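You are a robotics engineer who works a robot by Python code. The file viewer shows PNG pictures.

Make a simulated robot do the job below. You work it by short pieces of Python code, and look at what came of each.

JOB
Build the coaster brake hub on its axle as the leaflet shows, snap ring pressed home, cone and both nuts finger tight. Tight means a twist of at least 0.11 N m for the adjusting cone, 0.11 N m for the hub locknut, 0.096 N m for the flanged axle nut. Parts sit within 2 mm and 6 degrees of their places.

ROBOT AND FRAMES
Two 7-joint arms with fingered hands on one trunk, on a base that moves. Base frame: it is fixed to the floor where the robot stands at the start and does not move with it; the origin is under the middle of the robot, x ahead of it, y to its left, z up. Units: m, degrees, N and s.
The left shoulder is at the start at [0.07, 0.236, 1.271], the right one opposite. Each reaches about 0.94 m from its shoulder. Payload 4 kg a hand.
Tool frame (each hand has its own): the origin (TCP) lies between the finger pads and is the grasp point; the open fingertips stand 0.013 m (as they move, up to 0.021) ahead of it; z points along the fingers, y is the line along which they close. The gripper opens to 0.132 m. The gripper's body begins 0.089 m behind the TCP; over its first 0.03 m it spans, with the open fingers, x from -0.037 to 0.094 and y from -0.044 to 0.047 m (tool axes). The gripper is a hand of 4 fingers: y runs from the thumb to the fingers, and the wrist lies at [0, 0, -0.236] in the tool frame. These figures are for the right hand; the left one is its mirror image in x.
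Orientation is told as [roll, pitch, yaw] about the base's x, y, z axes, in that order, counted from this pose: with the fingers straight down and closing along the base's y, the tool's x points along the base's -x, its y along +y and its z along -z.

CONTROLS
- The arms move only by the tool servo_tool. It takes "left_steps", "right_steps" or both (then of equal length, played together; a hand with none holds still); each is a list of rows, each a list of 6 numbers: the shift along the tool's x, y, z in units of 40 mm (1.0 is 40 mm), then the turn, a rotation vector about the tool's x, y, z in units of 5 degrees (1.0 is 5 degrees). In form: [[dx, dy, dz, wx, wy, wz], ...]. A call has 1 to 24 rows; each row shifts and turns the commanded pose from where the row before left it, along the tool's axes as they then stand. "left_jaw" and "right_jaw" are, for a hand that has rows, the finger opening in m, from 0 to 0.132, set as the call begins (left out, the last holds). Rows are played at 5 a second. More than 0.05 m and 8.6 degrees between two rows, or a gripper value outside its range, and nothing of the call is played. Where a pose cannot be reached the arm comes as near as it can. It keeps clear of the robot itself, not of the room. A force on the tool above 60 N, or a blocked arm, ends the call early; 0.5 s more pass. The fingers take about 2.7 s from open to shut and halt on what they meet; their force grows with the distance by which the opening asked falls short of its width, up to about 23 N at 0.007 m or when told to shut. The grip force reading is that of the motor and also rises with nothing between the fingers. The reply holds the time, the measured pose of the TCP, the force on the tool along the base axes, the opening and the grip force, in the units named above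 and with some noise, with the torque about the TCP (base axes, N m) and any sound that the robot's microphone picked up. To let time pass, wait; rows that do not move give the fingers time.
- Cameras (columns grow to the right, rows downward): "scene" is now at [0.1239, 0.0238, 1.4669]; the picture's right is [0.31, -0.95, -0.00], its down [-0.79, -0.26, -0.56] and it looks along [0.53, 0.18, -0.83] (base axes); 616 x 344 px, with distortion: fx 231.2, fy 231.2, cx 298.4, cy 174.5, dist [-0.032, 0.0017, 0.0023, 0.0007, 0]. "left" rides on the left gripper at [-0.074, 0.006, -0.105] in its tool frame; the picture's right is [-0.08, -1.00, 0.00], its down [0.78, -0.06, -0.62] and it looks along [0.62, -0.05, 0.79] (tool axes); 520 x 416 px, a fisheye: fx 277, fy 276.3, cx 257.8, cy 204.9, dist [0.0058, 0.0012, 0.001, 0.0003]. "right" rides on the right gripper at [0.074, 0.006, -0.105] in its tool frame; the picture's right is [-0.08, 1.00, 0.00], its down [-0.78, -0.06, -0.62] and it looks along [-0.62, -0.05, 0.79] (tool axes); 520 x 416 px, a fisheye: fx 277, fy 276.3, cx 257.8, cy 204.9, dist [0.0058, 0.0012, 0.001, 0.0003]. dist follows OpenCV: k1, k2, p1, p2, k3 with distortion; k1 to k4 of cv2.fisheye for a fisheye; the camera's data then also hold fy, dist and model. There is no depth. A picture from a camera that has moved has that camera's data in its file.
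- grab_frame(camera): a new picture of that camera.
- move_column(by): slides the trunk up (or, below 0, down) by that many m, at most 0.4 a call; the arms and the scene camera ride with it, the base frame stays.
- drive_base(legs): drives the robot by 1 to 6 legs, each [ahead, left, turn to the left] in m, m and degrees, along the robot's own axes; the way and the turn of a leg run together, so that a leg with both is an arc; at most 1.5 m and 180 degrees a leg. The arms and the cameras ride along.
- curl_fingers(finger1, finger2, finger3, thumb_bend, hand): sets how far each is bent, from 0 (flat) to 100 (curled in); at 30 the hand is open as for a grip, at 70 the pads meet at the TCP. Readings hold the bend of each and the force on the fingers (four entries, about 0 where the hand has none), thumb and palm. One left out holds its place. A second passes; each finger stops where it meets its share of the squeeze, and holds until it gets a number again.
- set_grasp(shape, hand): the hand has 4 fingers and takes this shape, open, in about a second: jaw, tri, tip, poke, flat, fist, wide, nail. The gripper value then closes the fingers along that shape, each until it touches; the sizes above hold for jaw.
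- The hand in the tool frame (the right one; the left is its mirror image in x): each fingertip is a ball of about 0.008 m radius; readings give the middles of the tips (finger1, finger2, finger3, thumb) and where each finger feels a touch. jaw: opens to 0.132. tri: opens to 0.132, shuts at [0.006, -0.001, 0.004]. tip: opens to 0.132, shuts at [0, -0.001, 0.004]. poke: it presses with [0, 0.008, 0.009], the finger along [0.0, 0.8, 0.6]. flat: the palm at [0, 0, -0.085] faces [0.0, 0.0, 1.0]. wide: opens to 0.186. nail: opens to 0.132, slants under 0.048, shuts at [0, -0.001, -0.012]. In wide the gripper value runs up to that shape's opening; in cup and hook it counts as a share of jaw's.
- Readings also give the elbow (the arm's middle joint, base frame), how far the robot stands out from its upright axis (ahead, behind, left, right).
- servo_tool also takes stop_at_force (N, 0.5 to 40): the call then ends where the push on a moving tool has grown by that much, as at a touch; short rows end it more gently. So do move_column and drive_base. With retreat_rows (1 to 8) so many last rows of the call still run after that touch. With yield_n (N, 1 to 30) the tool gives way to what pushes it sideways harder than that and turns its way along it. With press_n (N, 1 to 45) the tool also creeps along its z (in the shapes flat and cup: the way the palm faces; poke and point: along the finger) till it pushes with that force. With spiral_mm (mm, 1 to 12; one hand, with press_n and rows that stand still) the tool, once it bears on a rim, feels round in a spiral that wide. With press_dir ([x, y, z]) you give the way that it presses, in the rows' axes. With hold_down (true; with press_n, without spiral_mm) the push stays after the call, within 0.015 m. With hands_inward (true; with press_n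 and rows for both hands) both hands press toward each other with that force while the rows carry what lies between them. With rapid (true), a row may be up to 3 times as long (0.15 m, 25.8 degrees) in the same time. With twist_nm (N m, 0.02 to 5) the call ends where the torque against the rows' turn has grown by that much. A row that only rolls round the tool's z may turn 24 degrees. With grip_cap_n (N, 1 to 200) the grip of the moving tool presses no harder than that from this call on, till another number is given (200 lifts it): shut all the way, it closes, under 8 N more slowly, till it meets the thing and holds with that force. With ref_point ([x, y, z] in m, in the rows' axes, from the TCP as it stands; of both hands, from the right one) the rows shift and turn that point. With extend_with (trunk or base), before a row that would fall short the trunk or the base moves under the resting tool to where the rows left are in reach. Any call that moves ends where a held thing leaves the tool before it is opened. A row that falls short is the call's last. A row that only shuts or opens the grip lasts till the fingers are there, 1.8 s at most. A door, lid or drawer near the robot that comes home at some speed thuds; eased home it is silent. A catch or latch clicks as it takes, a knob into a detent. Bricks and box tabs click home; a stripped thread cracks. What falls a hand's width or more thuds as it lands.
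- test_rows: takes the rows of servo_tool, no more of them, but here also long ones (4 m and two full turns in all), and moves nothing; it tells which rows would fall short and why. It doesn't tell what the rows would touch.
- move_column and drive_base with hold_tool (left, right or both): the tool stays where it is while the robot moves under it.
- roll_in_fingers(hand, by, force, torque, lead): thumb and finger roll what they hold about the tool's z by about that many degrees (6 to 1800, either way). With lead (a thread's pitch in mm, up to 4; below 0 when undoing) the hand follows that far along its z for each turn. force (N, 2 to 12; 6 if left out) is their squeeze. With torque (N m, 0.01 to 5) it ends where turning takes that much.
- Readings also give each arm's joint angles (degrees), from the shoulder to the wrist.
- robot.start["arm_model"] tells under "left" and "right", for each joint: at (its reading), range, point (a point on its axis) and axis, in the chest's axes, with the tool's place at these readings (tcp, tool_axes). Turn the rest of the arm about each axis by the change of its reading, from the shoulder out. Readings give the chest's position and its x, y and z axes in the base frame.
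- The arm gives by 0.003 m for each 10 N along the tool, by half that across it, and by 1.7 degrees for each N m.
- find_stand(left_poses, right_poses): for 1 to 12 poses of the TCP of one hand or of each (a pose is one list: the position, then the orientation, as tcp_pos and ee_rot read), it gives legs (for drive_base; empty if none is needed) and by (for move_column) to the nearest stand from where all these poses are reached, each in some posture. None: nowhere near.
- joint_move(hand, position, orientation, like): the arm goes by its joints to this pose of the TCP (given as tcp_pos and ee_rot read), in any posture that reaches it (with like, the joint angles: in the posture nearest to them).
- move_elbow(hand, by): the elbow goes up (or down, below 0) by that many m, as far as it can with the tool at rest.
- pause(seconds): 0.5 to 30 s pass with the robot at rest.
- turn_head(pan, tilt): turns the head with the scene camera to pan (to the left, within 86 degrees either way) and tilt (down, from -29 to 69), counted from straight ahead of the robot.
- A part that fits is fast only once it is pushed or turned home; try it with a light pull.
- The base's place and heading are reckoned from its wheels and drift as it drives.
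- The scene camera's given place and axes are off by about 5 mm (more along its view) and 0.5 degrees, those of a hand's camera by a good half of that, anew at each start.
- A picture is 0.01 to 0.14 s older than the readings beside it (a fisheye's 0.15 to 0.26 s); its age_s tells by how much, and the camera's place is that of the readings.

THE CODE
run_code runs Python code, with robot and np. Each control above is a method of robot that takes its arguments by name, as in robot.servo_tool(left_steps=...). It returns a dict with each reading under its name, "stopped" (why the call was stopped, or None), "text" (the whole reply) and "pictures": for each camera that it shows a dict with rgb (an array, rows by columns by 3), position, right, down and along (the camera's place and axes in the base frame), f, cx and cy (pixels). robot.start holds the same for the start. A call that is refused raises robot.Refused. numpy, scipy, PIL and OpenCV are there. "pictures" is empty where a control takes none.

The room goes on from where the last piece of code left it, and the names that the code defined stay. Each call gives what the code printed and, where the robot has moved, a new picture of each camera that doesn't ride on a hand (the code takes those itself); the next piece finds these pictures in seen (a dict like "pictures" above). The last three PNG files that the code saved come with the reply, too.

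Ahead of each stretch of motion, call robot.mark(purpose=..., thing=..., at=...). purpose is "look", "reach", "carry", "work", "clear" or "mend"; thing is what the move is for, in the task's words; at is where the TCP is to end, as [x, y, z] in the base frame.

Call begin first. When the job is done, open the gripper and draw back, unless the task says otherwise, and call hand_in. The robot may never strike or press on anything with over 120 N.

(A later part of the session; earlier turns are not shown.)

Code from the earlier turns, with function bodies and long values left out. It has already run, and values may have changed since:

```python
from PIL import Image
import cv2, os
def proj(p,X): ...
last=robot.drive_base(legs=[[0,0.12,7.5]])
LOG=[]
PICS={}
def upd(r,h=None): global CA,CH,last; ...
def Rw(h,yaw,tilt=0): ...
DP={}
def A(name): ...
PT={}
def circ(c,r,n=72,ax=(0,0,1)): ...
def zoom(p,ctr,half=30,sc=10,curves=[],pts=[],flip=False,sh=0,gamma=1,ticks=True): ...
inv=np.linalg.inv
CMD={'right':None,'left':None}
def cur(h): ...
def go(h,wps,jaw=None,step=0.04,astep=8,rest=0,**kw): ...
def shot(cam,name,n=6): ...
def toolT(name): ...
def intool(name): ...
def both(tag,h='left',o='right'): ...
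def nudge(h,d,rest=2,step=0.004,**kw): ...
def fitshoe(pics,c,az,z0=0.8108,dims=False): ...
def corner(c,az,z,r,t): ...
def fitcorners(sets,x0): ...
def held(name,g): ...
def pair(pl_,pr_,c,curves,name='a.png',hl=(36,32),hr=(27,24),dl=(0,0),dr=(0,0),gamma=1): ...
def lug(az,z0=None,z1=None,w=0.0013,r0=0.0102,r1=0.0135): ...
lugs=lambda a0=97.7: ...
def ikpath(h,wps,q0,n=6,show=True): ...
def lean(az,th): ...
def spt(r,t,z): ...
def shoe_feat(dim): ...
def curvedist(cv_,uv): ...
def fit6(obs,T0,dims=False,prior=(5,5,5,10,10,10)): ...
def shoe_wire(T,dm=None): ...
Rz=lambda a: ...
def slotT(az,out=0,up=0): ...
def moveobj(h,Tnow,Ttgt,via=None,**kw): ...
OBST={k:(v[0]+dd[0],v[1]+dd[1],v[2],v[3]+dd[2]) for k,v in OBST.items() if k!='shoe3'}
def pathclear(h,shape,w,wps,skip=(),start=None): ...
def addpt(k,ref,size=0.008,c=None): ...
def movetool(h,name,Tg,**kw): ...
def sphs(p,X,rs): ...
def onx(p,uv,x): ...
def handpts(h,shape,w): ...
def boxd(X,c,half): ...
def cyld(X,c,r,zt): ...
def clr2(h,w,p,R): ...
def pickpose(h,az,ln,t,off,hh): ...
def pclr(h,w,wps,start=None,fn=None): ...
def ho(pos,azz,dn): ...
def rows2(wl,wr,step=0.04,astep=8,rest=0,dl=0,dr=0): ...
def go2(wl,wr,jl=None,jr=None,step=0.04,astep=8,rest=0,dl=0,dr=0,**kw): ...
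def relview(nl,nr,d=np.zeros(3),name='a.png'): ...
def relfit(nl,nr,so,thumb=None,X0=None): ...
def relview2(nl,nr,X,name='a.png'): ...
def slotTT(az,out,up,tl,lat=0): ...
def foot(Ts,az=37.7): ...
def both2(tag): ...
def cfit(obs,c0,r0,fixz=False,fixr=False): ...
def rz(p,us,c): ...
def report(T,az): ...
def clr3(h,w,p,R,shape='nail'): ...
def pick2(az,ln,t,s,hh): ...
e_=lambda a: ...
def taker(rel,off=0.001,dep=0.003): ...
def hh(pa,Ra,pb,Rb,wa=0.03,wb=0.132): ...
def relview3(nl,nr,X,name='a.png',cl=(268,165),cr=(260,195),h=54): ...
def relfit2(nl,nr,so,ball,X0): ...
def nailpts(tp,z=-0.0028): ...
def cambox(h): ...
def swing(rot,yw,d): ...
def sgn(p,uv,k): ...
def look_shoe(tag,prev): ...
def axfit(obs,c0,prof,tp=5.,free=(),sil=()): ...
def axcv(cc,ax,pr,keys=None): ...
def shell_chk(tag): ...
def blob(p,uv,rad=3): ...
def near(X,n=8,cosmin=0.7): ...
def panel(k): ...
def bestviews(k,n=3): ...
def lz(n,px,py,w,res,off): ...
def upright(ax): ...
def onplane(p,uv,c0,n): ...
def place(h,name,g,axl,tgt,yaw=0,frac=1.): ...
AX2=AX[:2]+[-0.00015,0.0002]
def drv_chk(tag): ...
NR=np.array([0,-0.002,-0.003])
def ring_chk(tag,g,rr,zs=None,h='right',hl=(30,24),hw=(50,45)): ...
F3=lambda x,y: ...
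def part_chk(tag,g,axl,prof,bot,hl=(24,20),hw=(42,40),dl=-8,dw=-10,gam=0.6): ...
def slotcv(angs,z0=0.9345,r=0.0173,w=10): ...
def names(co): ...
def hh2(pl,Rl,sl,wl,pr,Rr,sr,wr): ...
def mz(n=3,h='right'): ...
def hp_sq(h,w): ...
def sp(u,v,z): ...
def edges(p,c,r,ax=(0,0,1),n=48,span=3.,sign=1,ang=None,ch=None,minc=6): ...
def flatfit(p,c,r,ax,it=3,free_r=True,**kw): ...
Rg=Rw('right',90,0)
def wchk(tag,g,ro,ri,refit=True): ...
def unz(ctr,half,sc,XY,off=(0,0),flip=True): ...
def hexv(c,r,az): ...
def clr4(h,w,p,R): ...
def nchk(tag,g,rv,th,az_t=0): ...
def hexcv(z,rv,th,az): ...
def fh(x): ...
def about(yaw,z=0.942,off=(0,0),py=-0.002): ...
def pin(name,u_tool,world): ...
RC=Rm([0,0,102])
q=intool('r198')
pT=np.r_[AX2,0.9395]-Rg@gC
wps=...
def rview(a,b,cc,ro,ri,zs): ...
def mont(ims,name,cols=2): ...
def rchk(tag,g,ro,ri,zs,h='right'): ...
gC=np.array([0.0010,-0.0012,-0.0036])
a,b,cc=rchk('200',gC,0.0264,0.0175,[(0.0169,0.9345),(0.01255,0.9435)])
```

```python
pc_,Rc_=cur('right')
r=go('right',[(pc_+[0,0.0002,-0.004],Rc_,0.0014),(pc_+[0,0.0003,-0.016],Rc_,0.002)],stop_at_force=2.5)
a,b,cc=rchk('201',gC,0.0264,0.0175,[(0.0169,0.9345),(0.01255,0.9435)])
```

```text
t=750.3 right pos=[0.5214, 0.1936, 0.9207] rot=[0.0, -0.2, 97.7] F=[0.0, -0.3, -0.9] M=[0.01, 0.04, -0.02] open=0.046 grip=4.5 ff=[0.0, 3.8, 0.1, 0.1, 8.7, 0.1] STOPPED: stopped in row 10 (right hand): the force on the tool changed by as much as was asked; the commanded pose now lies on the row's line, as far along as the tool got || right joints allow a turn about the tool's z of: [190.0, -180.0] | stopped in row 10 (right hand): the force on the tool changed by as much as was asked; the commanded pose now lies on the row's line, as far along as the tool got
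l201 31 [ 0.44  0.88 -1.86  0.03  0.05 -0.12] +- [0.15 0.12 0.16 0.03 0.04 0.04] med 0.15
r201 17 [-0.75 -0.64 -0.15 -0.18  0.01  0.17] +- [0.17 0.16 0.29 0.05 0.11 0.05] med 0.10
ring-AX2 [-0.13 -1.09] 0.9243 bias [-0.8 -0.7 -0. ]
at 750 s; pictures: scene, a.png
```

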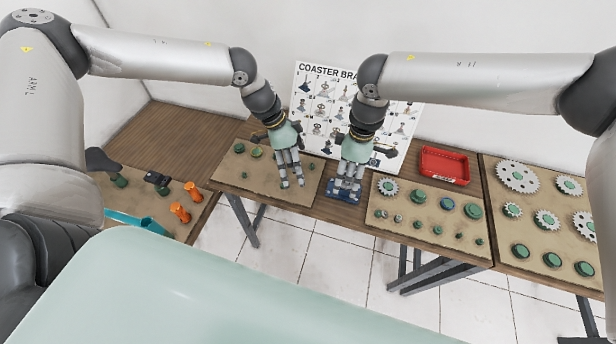

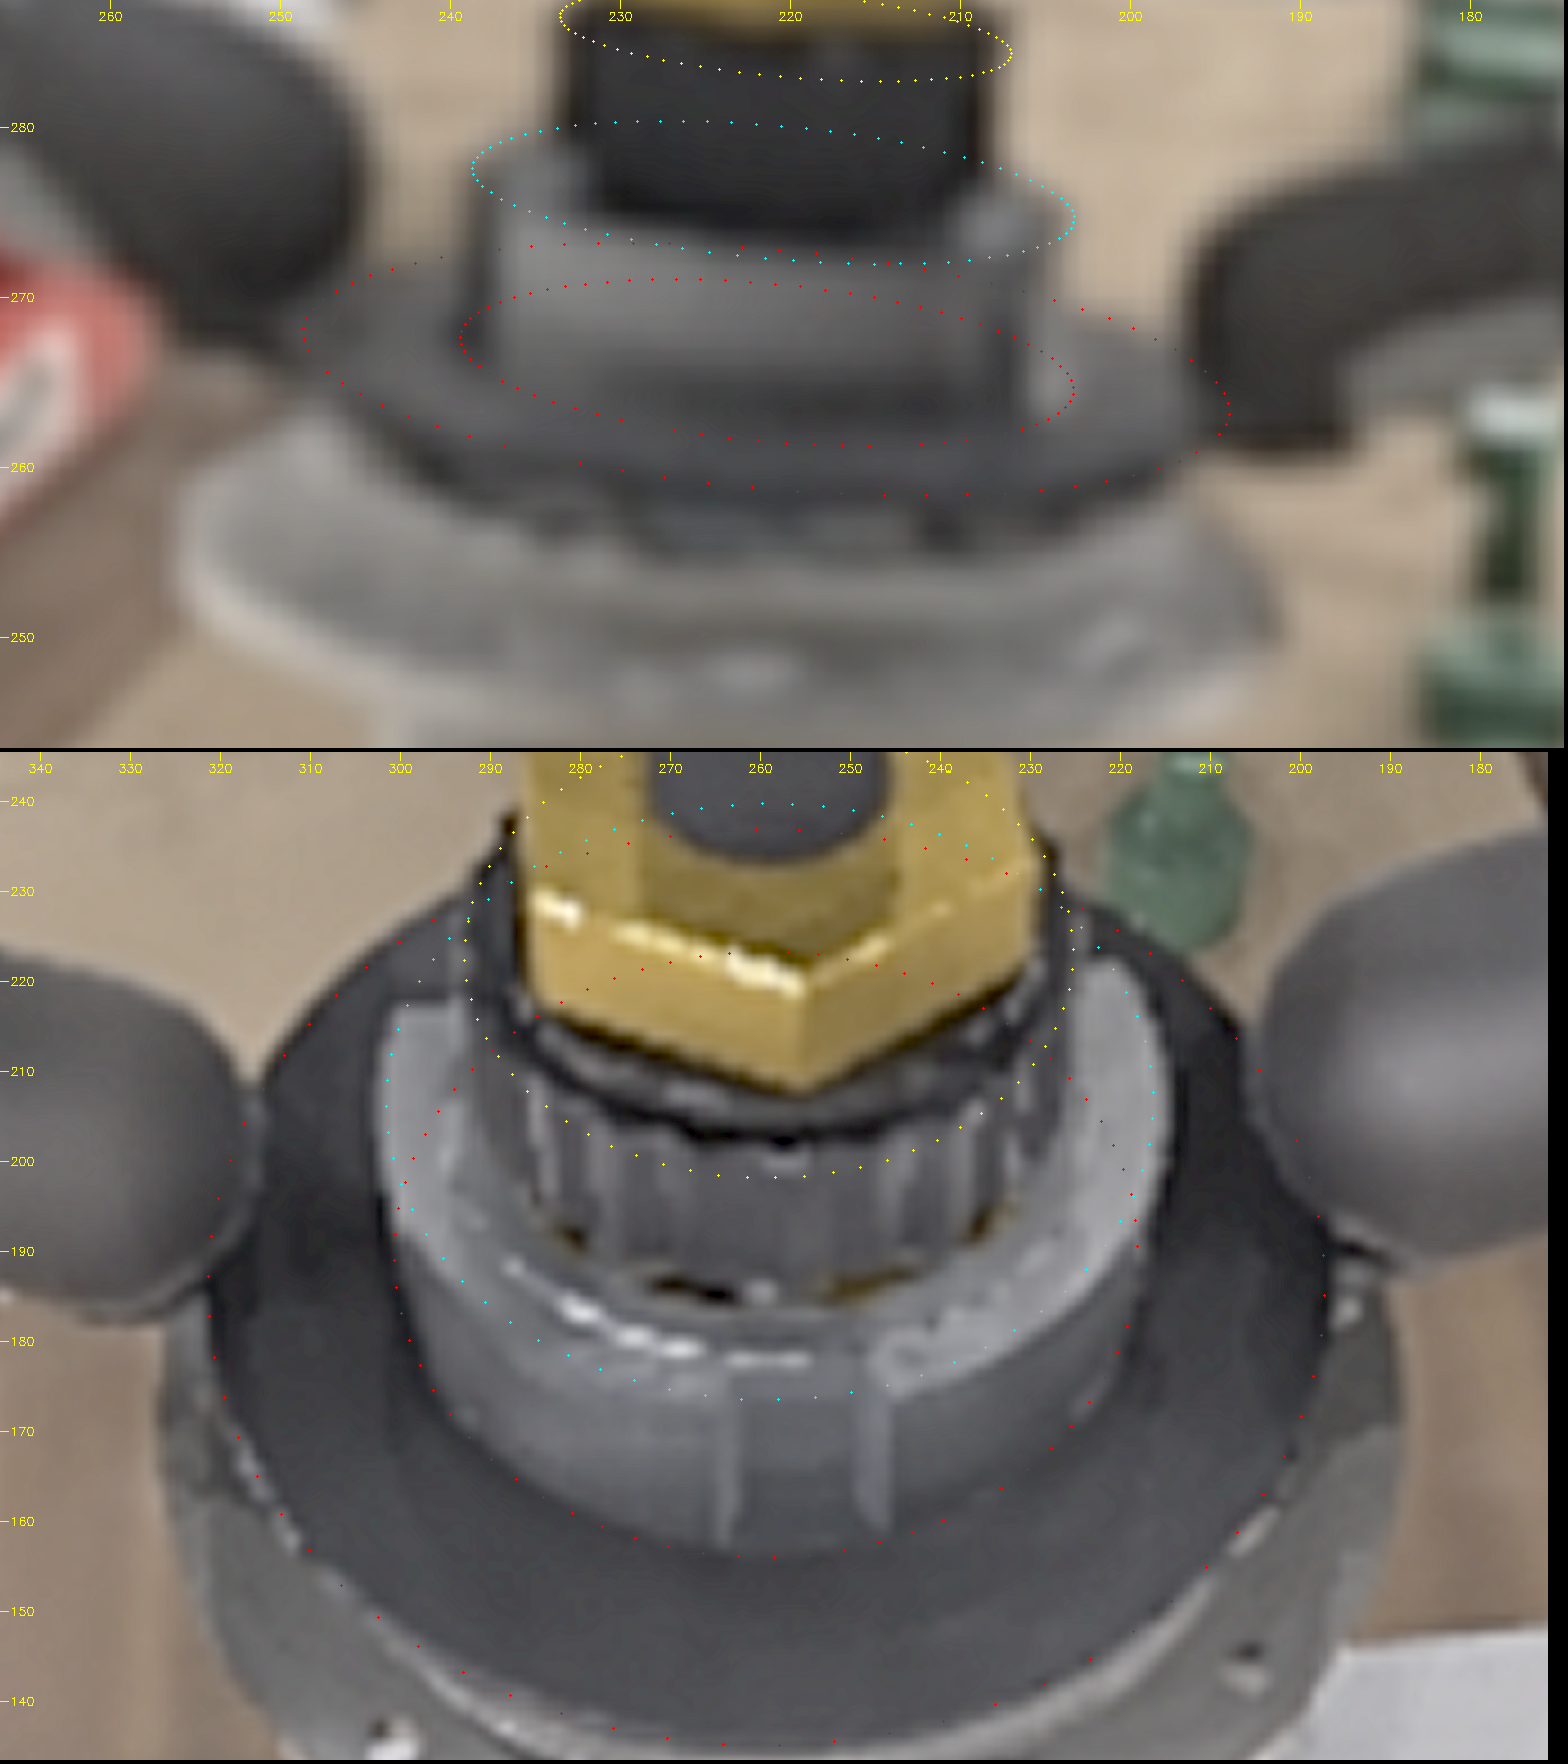

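```python
SP=np.array(PT['spacer']); c_list=[]
for n_ in PICS:
    p=PICS[n_]
    if p.get('cam')=='left' and n_ in DP:
        d=np.linalg.norm(p['position']-SP); u=proj(A(n_),SP)
        if d<0.26 and 40<u[0]<480 and 30<u[1]<380: c_list.append((round(d,3),n_,u.round()))
c_list=sorted(c_list,key=lambda x:x[0]); print(c_list[:12]); print(OBST)
ns=[x[1] for x in c_list[:8]]
mont([zoom(A(n_),proj(A(n_),SP),(58,50),4,[circ(SP,0.021),circ(SP,0.0175)],flip=True,sh=.5,ticks=False) for n_ in ns],'a.png',cols=4)
po=np.array([0.534,0.074,0.927]); Ro=Rw('right',90,24); print({k:v for k,v in clr4('right',0.052,po,Ro).items() if v<60})
```

```text
[(np.float64(0.153), 'l79', array([465., 127.])), (np.float64(0.173), 'l78', array([439., 108.])), (np.float64(0.199), 'l26', array([149., 244.])), (np.float64(0.205), 'l7', array([358., 264.])), (np.float64(0.22), 'l2', array([245., 189.]))]
{'pegTall': (np.float64(0.560053868805786), np.float64(0.3221917685494008), 0.008, np.float64(0.8322571450767224)), 'pegLow': (np.float64(0.44732269385187645), np.float64(0.37930653483380095), 0.009, np.float64(0.8232571450767224)), 'pegMid': (np.float64(0.427953868805786), np.float64(0.5162917685494007), 0.0045, np.float64(0.8322571450767224)), 'driver': (np.float64(0.5416654868500361), np.float64(0.460726139804463), 0.021, np.float64(0.8652571450767225)), 'retA': (np.float64(0.5506695940216907), np.float64(0.3928247017406179), 0.0215, np.float64(0.8262571450767224)), 'spacer': (np.float64(0.5317408134902901), np.float64(0.5310945277031552), 0.021, np.float64(0.8232571450767224)), 'pegB': (np.float64(0.5221444589073738), np.float64(0.6001724326938579), 0.021, np.float64(0.8262571450767224)), 'stand': (np.float64(0.5221231379306052), np.float64(0.1931237209710213), 0.026, 0.864), 'axle': (np.float64(0.522153868805786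), np.float64(0.19309176854940074), 0.005, np.float64(0.9702571450767224)), 'blk0': (np.float64(0.5082215467527528), np.float64(0.20638063474172433), 0.012, np.float64(0.8472571450767225)), 'blk1': (np.float64(0.5320051435459088), np.float64(0.20959630319176334), 0.012, np.float64(0.8472571450767225)), 'blk2': (np.float64(0.5201133451493308), np.float64(0.20798846896674383), 0.012, np.float64(0.8472571450767225)), 'blk3': (np.float64(0.5122411323153016), np.float64(0.17665113875027924), 0.012, np.float64(0.8472571450767225)), 'blk4': (np.float64(0.5360247291084576), np.float64(0.17986680720031825), 0.012, np.float64(0.8472571450767225)), 'blk5': (np.float64(0.5241329307118795), np.float64(0.17825897297529875), 0.012, np.float64(0.8472571450767225)), 'plate': (np.float64(0.517553868805786), np.float64(0.22219176854940076), 0.035, np.float64(0.8142571450767224)), 'pegMidB': (np.float64(0.427953868805786), np.float64(0.5162917685494007), 0.008, np.float64(0.8202571450767224)), 'stack': (np.float64(0.522214119590044), np.float64(0.19294396172616074), 0.016, 0.909), 'sprocket': (0.5848, 0.0658, 0.037, 0.831), 'shell': (0.5986, -0.0334, 0.033, 0.8805), 'pegS': (0.4857, 0.0694, 0.0105, 0.826), 'swash': (0.4903, 0.0498, 0.0125, 0.824), 'nut': (0.5268, 0.0227, 0.01, 0.8135), 'fnut': (0.4913, 0.0125, 0.0105, 0.834), 'sret': (0.5005, -0.0477, 0.0135, 0.828), 'pegE': (0.509, -0.1064, 0.011, 0.828)}
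{}
at 750 s; pictures: a.png
```

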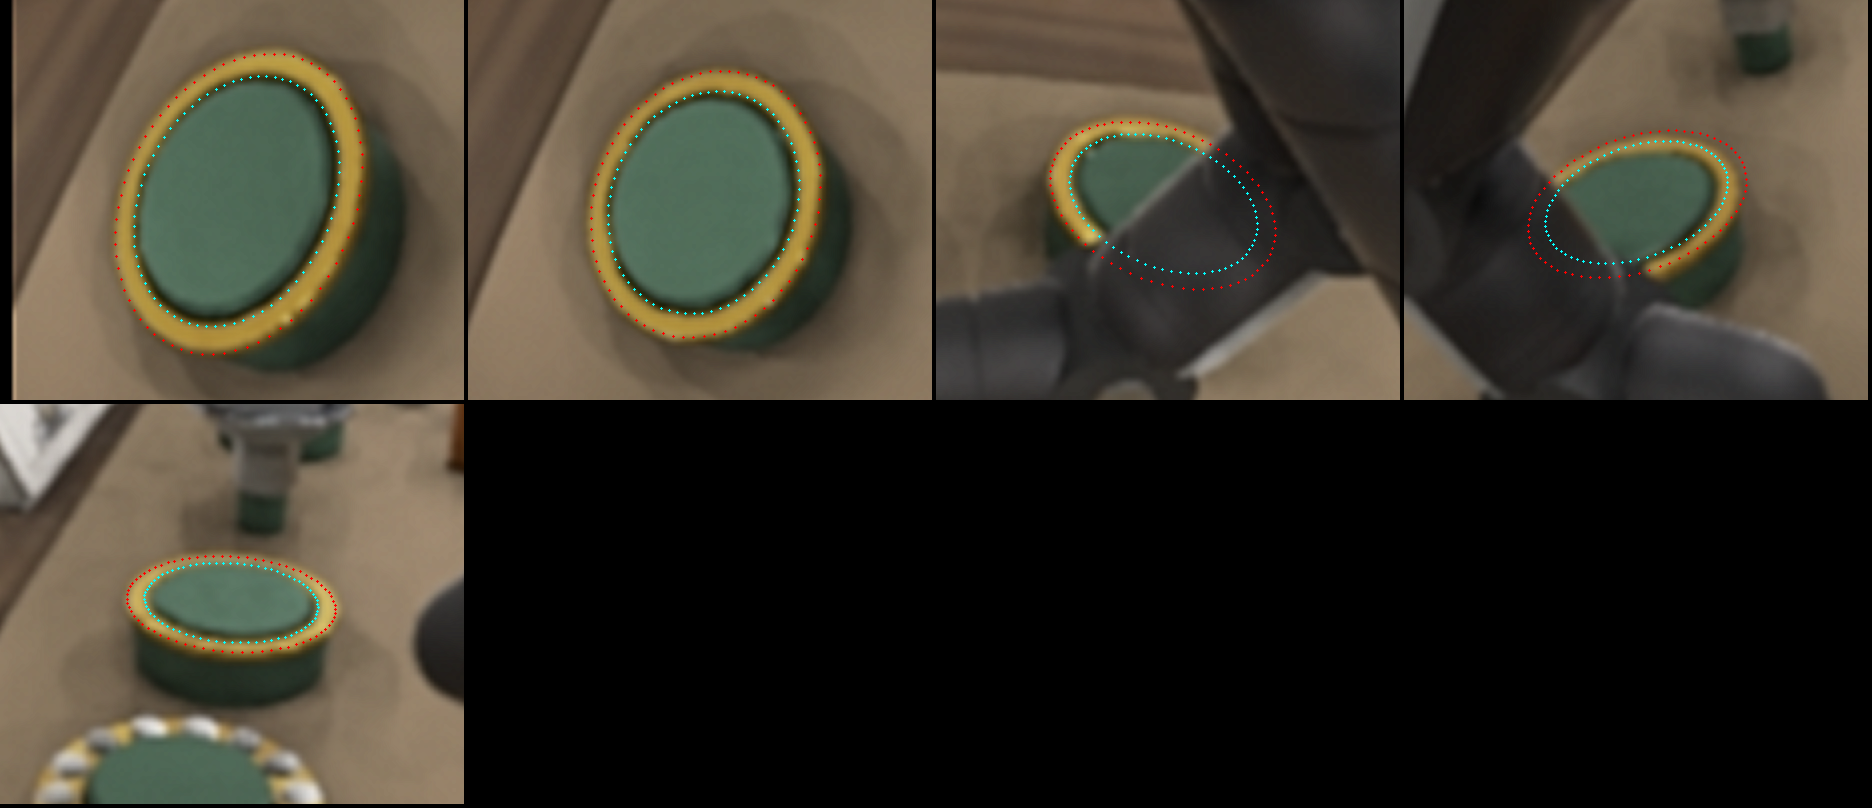

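```python
RL=Rw('left',90,0); pS_=SP+[0,0,0.013]-RL@NR
pc_,Rc_=cur('right')
robot.mark(purpose='clear',thing='dust cap',at=[float(v) for v in po])
r=upd(robot.servo_tool(right_steps=[[0,0,-0.0008/0.04,0,0,0]]+[[0.]*6],right_jaw=0.054),'right'); CMD['right']=None
pc_,Rc_=cur('right')
go('right',[(pc_+[0,0,0.012],Rc_,0.006)])
r=upd(robot.set_grasp(shape='nail',hand='left'),'left')
robot.mark(purpose='reach',thing='brass spacer ring',at=[float(v) for v in pS_-[0,0,0.0145]])
wl=[(np.array([0.515,0.45,0.895]),Rw('left',95,8)),(pS_+[-0.002,-0.008,0.02],RL,0.03),(pS_,RL,0.01)]
wr=[(pc_+[0.005,-0.04,0.014],Rg,0.02),(po,Ro,0.03)]
go2(wl,wr,jl=0.046,rest=2)
a,b=both('202')
cS,rS=flatfit(a,SP,0.0212,(0,0,1),span=3,minc=3,ch=(-1,0,1.2),sign=1)
print('in tool',(inv(toolT('l202'))@np.r_[cS,1])[:3].round(4),last['left_fingertips'])
mont([zoom(a,proj(a,SP),(110,60),7,[circ(cS,rS)],flip=True,sh=.5),zoom(b,proj(b,np.r_[AX2,0.93]),(50,42),10,[circ(np.r_[AX2,0.9237],0.0264),circ(np.r_[AX2,0.9345],0.017)],flip=True,sh=.5,gamma=.7)],'a.png',cols=1)
```

```text
t=751.9 right pos=[0.5213, 0.1938, 0.9208] rot=[0.0, -0.2, 97.7] F=[0.0, 0.5, 0.1] M=[0.03, -0.03, 0.01] open=0.0536 grip=0.1 ff=[0.1, 0.0, 0.1, 0.1, 0.2, 0.0] || right joints allow a turn about the tool's z of: [190.0, -180.0]
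t=752.9 right pos=[0.522, 0.1943, 0.9334] rot=[0.0, 0.0, 97.9] F=[0.3, -0.7, 0.3] M=[-0.01, 0.06, -0.01] open=0.0535 grip=0.0 ff=[0.0, 0.0, 0.0, 0.0, 0.0, 0.0] || right joints allow a turn about the tool's z of: [180.0, -180.0]
   read-cmd [ 0.7  0.5  0.6 -0.2 -0.   0.2]
t=753.8 left pos=[0.4977, 0.3409, 0.9267] rot=[0.2, 23.7, 109.6] F=[0.6, 0.5, -0.8] M=[0.03, -0.03, 0.0] open=0.1316 grip=0.1 ff=[0.1, 0.0, 0.0, 0.0, 0.1, 0.0] 
t=757.1 left pos=[0.528, 0.5321, 0.8307] rot=[0.2, -0.4, 97.7] F=[-0.2, -0.1, 0.6] M=[-0.01, 0.01, 0.02] open=0.0482 grip=0.0 ff=[0.1, 0.0, 0.0, 0.1, 0.1, 0.1] || left joints allow a turn about the tool's z of: [130.0, -230.0] | right joints allow a turn about the tool's z of: [210.0, -150.0]
t=757.1 right pos=[0.5326, 0.0752, 0.9261] rot=[-0.3, -24.1, 98.0] F=[-0.4, -1.0, 0.8] M=[0.01, -0.03, 0.0] open=0.0535 grip=0.1 ff=[0.1, 0.0, 0.0, 0.0, 0.0, 0.0] || left joints allow a turn about the tool's z of: [130.0, -230.0] | right joints allow a turn about the tool's z of: [210.0, -150.0]
   read-cmd left [-1.2  1.  -1.7  0.4  0.3  0. ]
   read-cmd right [-1.4  1.2 -0.9  0.1 -0.3  0.2]
no features
r202 22 [-0.33  0.83  0.1  -0.07 -0.22  0.04] +- [0.15 0.14 0.18 0.04 0.05 0.05] med 0.07
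flatfit [530.4  530.89 822.41] r 21.39 48 rms 0.19
in tool [ 0.0007 -0.0015  0.0094] [[-0.0228, 0.0981, -0.0093], [0.0004, 0.0311, -0.0112], [0.023, 0.0996, -0.0092], [-0.0001, -0.0324, -0.012]]
at 757 s; pictures: scene, a.png
```

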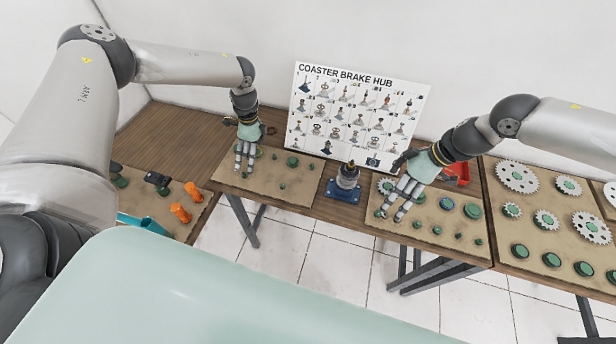

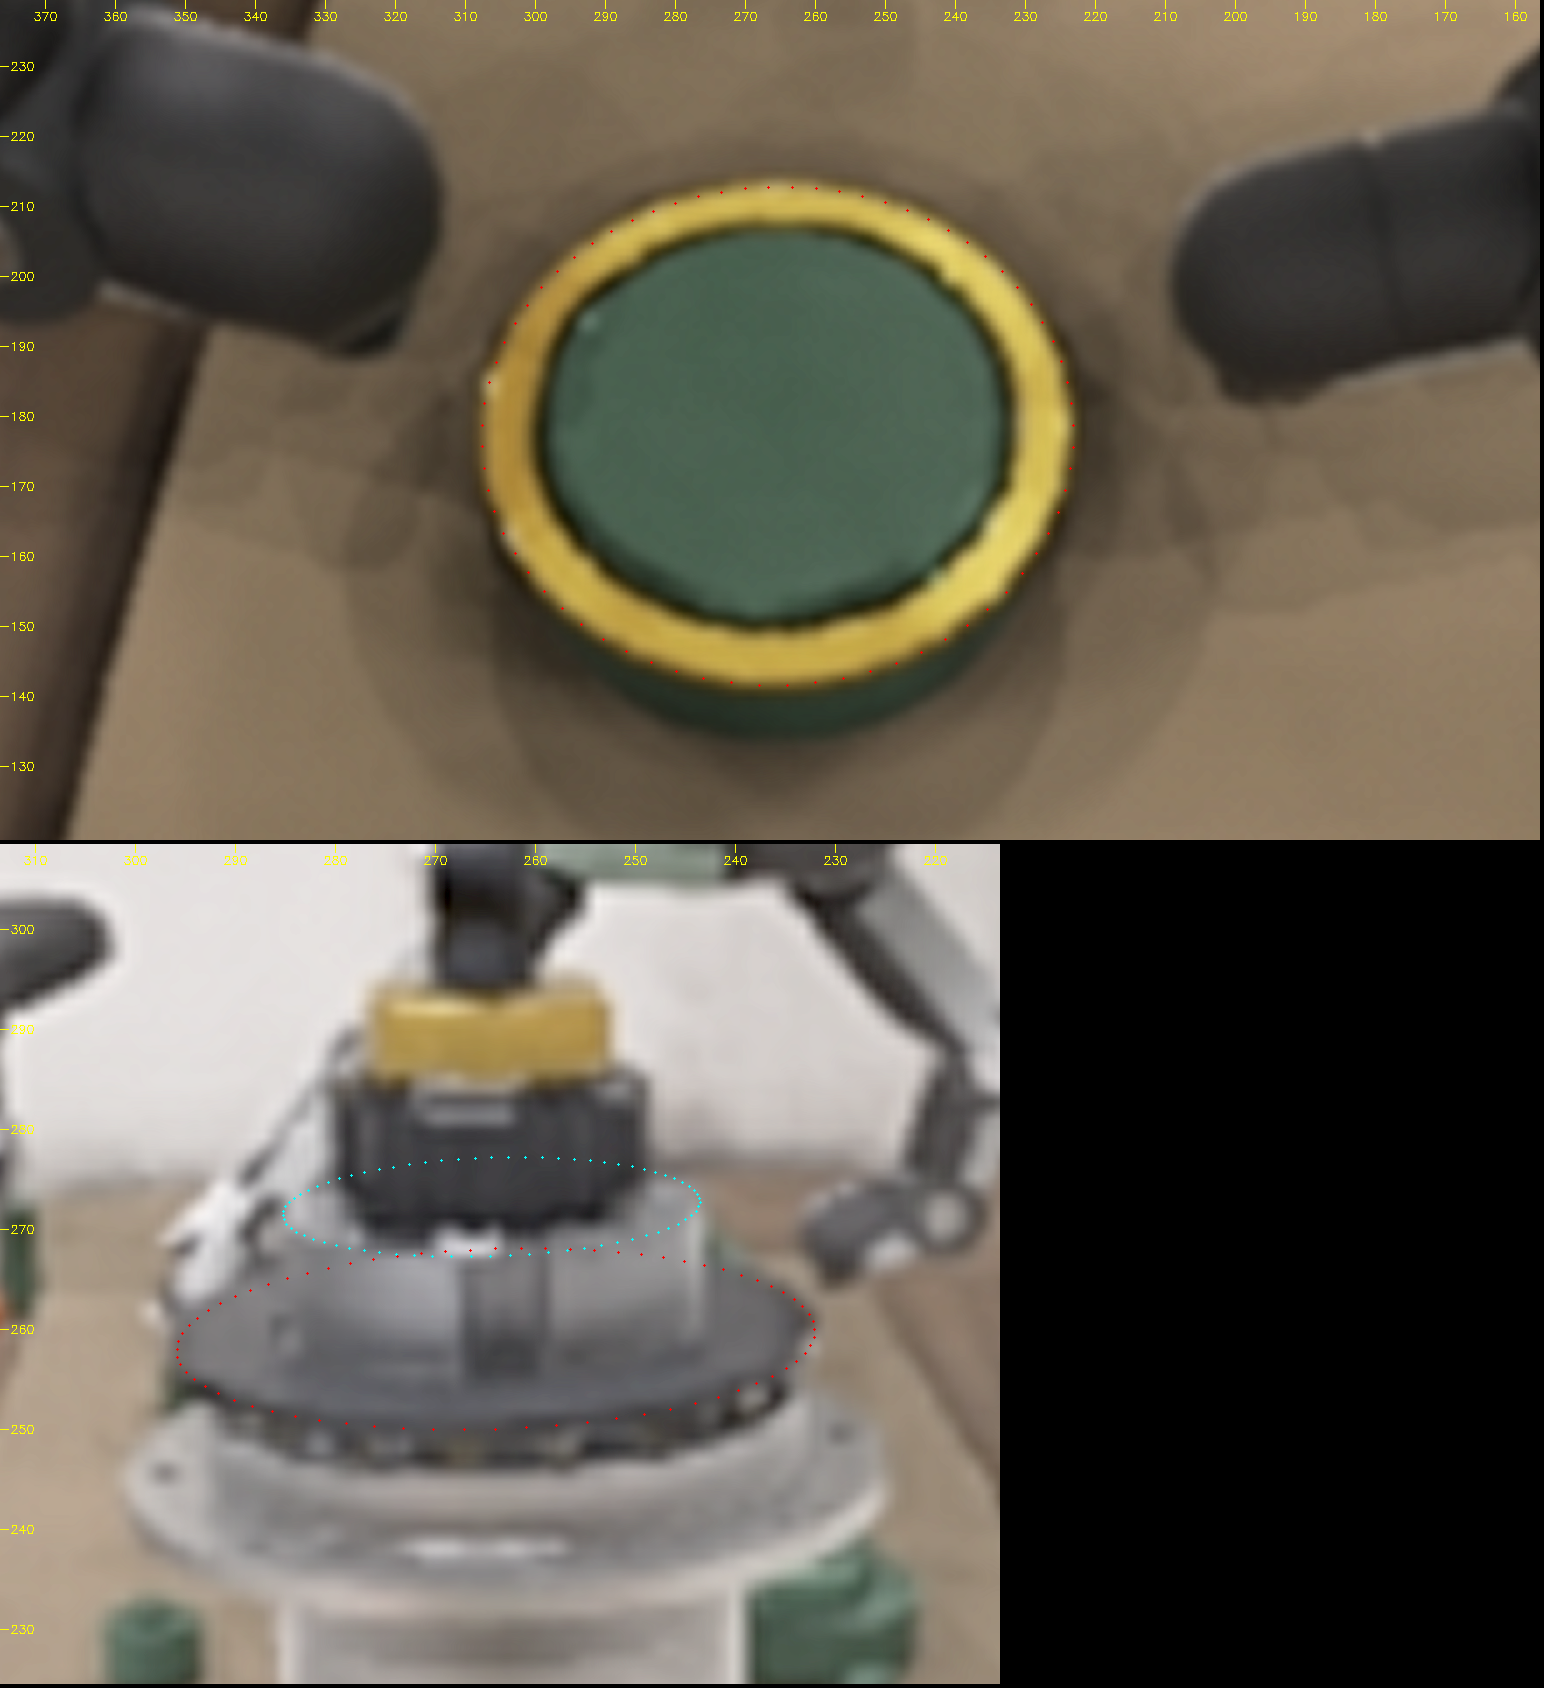

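```python
for z in (0.8215,0.8224,0.8233):
    print(z); 
    for n_ in ('l78','l79','l2'): flatfit(A(n_),np.r_[SP[:2],z],0.0212,(0,0,1),span=3,minc=3,ch=(-1,0,1.2),sign=1)
q=intool('l202')
for zt in (0.0075,0.0085,0.0095): flatfit(q,[0,-0.0015,zt],0.0212,(0,0,1),span=3,minc=3,ch=(-1,0,1.2),sign=1)
for L_ in LOG:
    if 355<L_['t']<364: print(L_['t'],L_['left_tcp_pos'],L_['left_opening'],L_['left_force'])
```

```text
0.8215
flatfit [531.77 531.54 821.5 ] r 21.43 48 rms 0.21
flatfit [531.95 531.02 821.5 ] r 21.46 48 rms 0.31
flatfit [531.18 529.68 821.5 ] r 22.72 48 rms 1.33
0.8224
flatfit [531.06 531.56 822.4 ] r 21.29 48 rms 0.21
flatfit [531.04 531.04 822.4 ] r 21.28 48 rms 0.32
flatfit [530.79 531.44 822.4 ] r 22.50 48 rms 1.31
0.8233
flatfit [530.36 531.58 823.3 ] r 21.15 48 rms 0.21
flatfit [530.14 531.07 823.3 ] r 21.10 48 rms 0.31
flatfit [530.41 533.15 823.3 ] r 22.29 48 rms 1.30
flatfit [-0.53 -1.31  7.5 ] r 21.06 48 rms 0.20
flatfit [ 0.11 -1.4   8.5 ] r 21.24 48 rms 0.20
flatfit [ 0.75 -1.48  9.5 ] r 21.42 48 rms 0.20
355.1 [0.5009, 0.3145, 0.9162] 0.1319 [0.1, 0.9, -0.4]
358.4 [0.5488, 0.3914, 0.8395] 0.0436 [0.1, -0.2, -0.5]
359.7 [0.5476, 0.3939, 0.818] 0.0436 [0.4, 0.6, 0.9]
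361.6 [0.5484, 0.3944, 0.8196] 0.0349 [1.3, 0.1, 2.3]
363.3 [0.5488, 0.3933, 0.8345] 0.0338 [0.8, 0.1, 0.4]
at 757 s; pictures: none, as the robot has not moved
```

```python
pc_,Rc_=cur('left')
r=go('left',[(pc_+[0,0,-0.006],Rc_,0.004),(pc_+[0,0,-0.0129],Rc_,0.0025)],rest=2,stop_at_force=2)
shot('left','l203'); q=intool('l203'); print(last['left_fingertips'])
for zt in (-0.0052,-0.0042,-0.0032): flatfit(q,[0,-0.0015,zt],0.0212,(0,0,1),span=3,minc=3,ch=(-1,0,1.2),sign=1)
mont([zoom(q,(265,195),(90,55),10,flip=True,sh=.5,gamma=.8)],'a.png',cols=1)
```

```text
t=759.0 left pos=[0.5298, 0.5317, 0.8185] rot=[0.2, -0.4, 97.7] F=[0.0, -0.6, -1.0] M=[0.0, -0.01, 0.0] open=0.0482 grip=0.0 ff=[0.0, 0.0, 0.0, 0.1, 0.0, 0.0] || left joints allow a turn about the tool's z of: [130.0, -230.0]
   read-cmd [ 0.6  0.6 -1.   0.4  0.3  0. ]
[[-0.0228, 0.0981, -0.0093], [0.0004, 0.0311, -0.0112], [0.0227, 0.1013, -0.0108], [-0.0001, -0.0324, -0.012]]
flatfit [-0.76 -0.86 -5.2 ] r 20.96 48 rms 0.22
flatfit [-0.04 -0.96 -4.2 ] r 21.17 48 rms 0.23
flatfit [ 0.68 -1.05 -3.2 ] r 21.36 48 rms 0.23
at 759 s; pictures: scene, a.png
```

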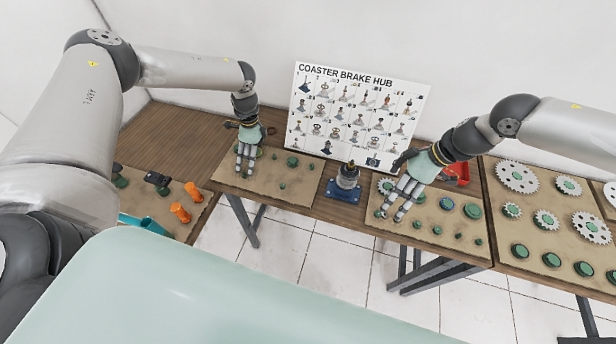

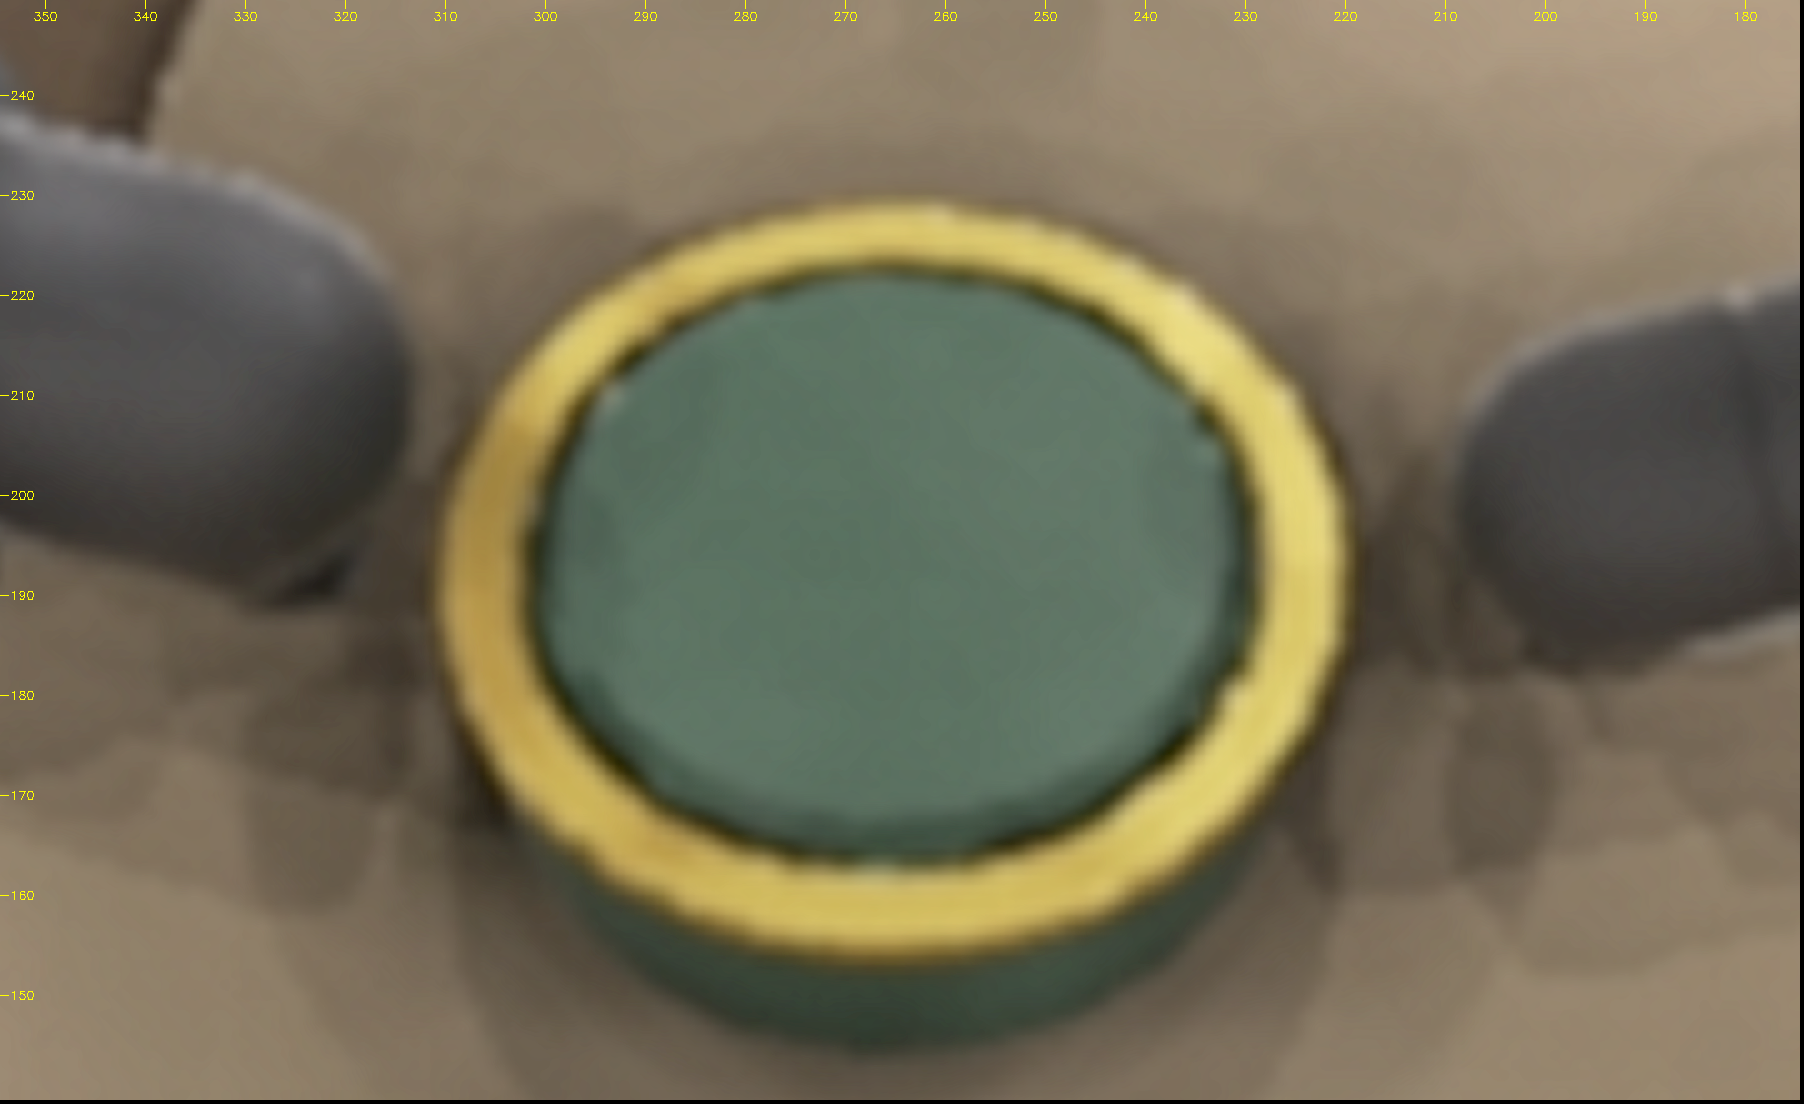

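```python
pc_,Rc_=cur('left'); r=go('left',[(pc_+[0,0,-0.0007],Rc_,0.003)],rest=5,jaw=0.0,grip_cap_n=5)
shot('left','l204'); print(last['left_fingertips'])
ok=0.030<r['left_opening']<0.04 and r['left_finger forces'][1]>2 and r['left_finger forces'][4]>2
if ok:
    robot.mark(purpose='carry',thing='brass spacer ring',at=[0.521,0.193,0.921])
    pc_,Rc_=cur('left'); r=go('left',[(pc_+[0,0,0.008],Rc_,0.002),(pc_+[0,0,0.022],Rc_,0.007)],rest=1)
    shot('left','l205'); print(last['left_fingertips'])
mont([zoom(PICS[n_],(265,192),(70,48),9,flip=True,sh=.5,gamma=.8) for n_ in ('l204','l205') if n_ in PICS],'a.png',cols=1)
```

```text
t=761.2 left pos=[0.5295, 0.5331, 0.8178] rot=[0.2, -0.4, 97.7] F=[-0.4, 0.1, 0.0] M=[-0.02, 0.0, 0.0] open=0.0322 grip=4.9 ff=[0.0, 4.0, 0.0, 0.0, 7.7, 0.0] || left joints allow a turn about the tool's z of: [130.0, -230.0]
   read-cmd [ 0.3  2.  -1.   0.4  0.3  0. ]
[[-0.0226, 0.0897, -0.0033], [0.0, 0.0234, -0.0104], [0.0233, 0.0878, -0.0007], [0.0004, -0.0284, -0.0121]]
t=762.9 left pos=[0.5285, 0.5313, 0.8393] rot=[0.2, -0.3, 97.6] F=[0.2, -0.2, -0.2] M=[-0.01, -0.03, -0.05] open=0.0321 grip=5.4 ff=[0.0, 3.8, 0.0, 0.0, 7.2, 0.0] || left joints allow a turn about the tool's z of: [130.0, -230.0]
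   read-cmd [-0.7  0.2 -1.5  0.3  0.2 -0.1]
[[-0.0226, 0.0834, 0.0006], [0.0, 0.0234, -0.0104], [0.0232, 0.0873, -0.0001], [0.0004, -0.0284, -0.0121]]
at 763 s; pictures: scene, a.png
```

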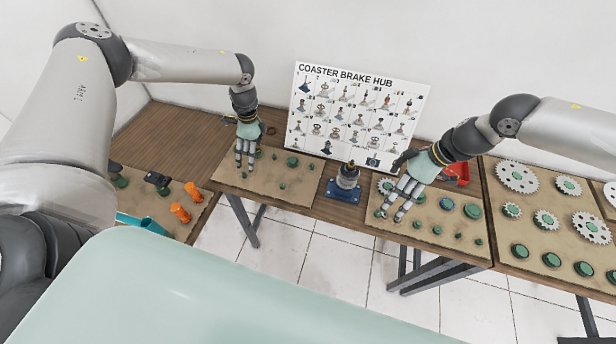

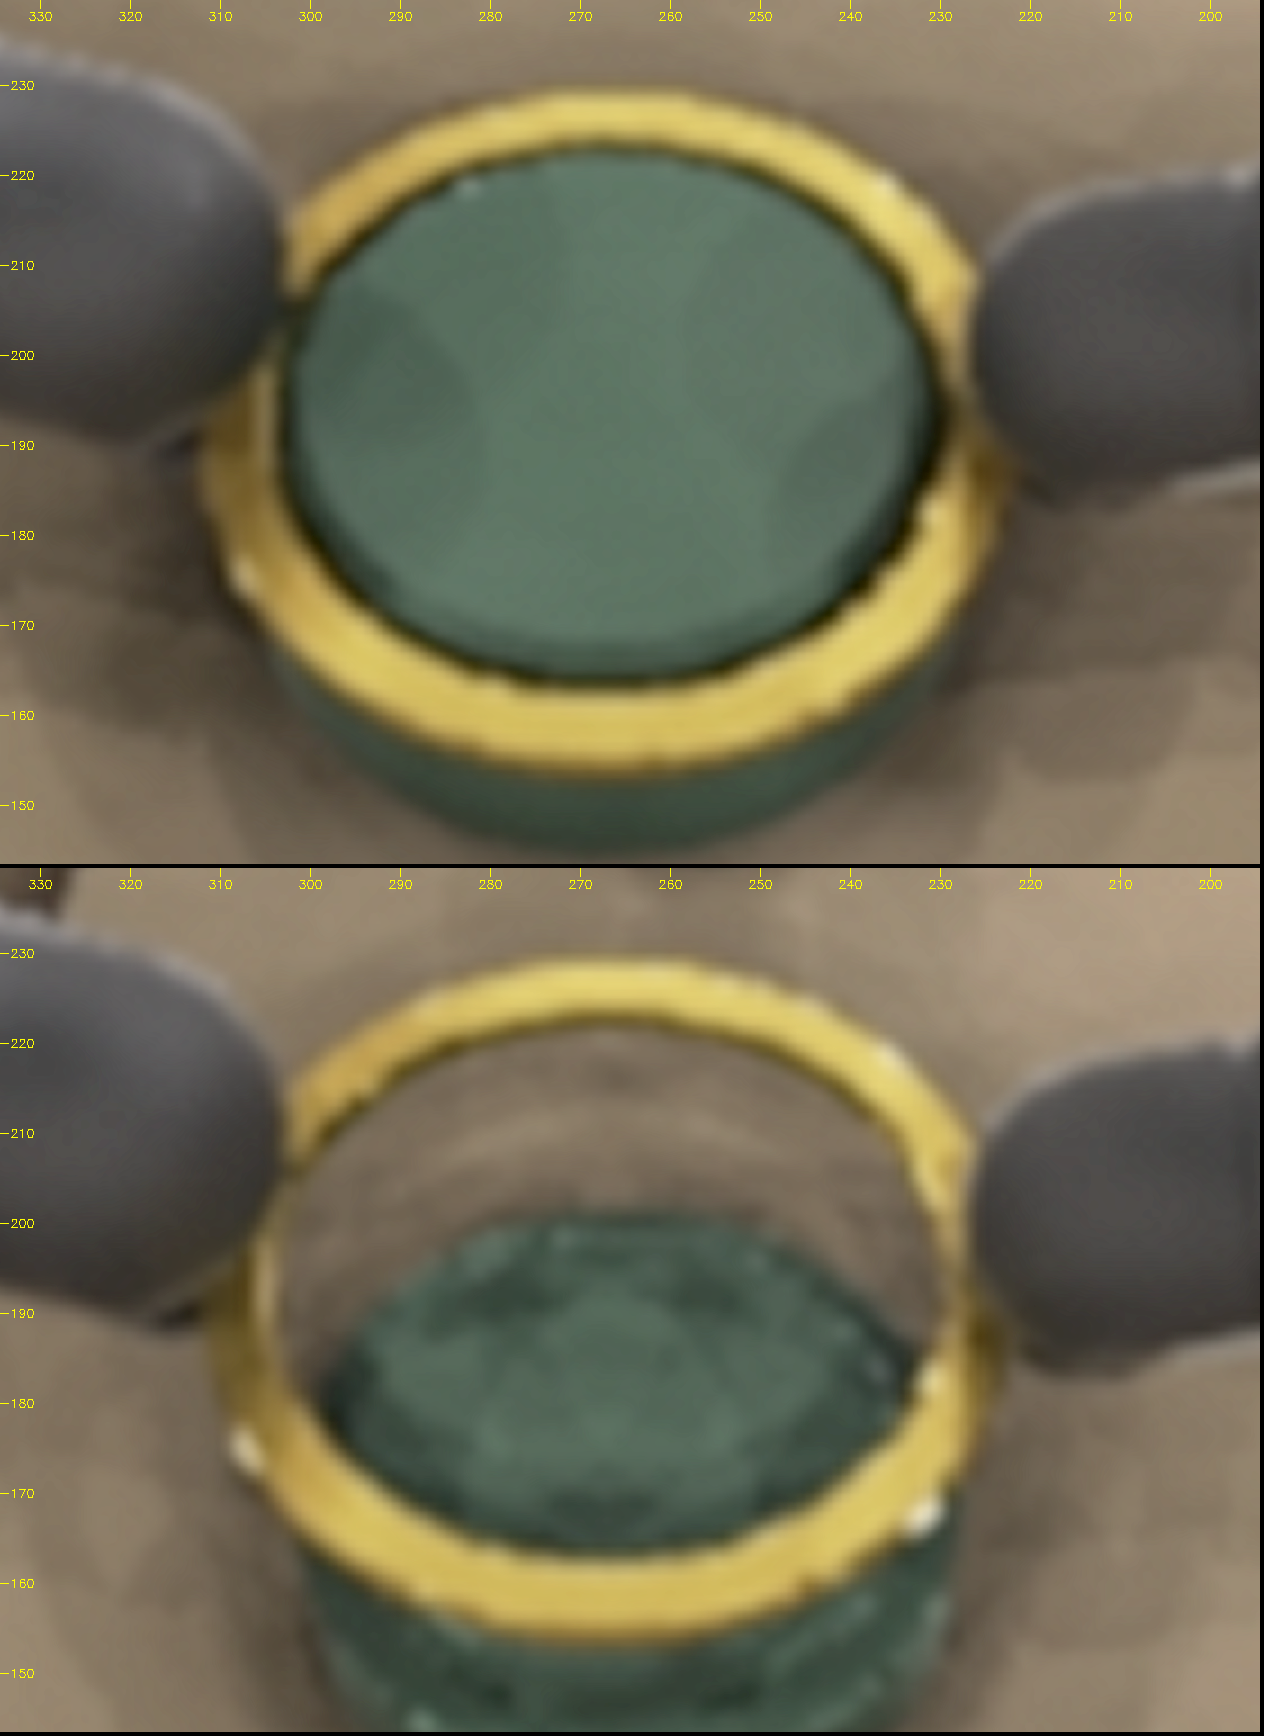

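```python
q=intool('l205'); gS2,rS=flatfit(q,[0.0,-0.0018,-0.0040],0.0212,(0,0,1),span=3,minc=3,ch=(-1,0,1.2),sign=1,ang=lambda u:abs(u[0]-266)<36)
pT=np.r_[AX2,0.9385]-RL@gS2
wps=[(np.array([0.53,0.48,0.885]),RL),(np.array([0.523,0.28,0.98]),RL),(pT+[0,0.003,0.043],RL,0.03),(pT+[0,0,0.032],RL,0.012),(pT,RL,0.008)]
go('left',wps,rest=2)
a,b,cc=rchk('206',gS2,0.0211,0.0175,[(0.017,0.9345),(0.01255,0.9435)],h='left')
```

```text
flatfit [ 0.12 -1.91 -4.  ] r 21.50 27 rms 0.24
t=767.3 left pos=[0.5209, 0.1932, 0.9321] rot=[0.1, -0.3, 97.7] F=[0.5, 0.2, -0.8] M=[-0.02, 0.01, 0.02] open=0.0321 grip=5.0 ff=[0.0, 3.6, 0.0, 0.0, 7.2, 0.0] || left joints allow a turn about the tool's z of: [180.0, -180.0]
   read-cmd [ 0.7  0.2 -2.4  0.3  0.1  0. ]
l206 19 [-0.11  0.13 -1.75  0.01  0.15 -0.09] +- [0.14 0.19 0.23 0.06 0.08 0.05] med 0.10
r206 22 [-0.59  0.54 -0.93 -0.05 -0.09  0.07] +- [0.14 0.14 0.17 0.04 0.05 0.05] med 0.07
ring-AX2 [0.09 0.05] 0.9359 bias [ 0.1  0.1 -2.6]
at 767 s; pictures: scene, a.png
```

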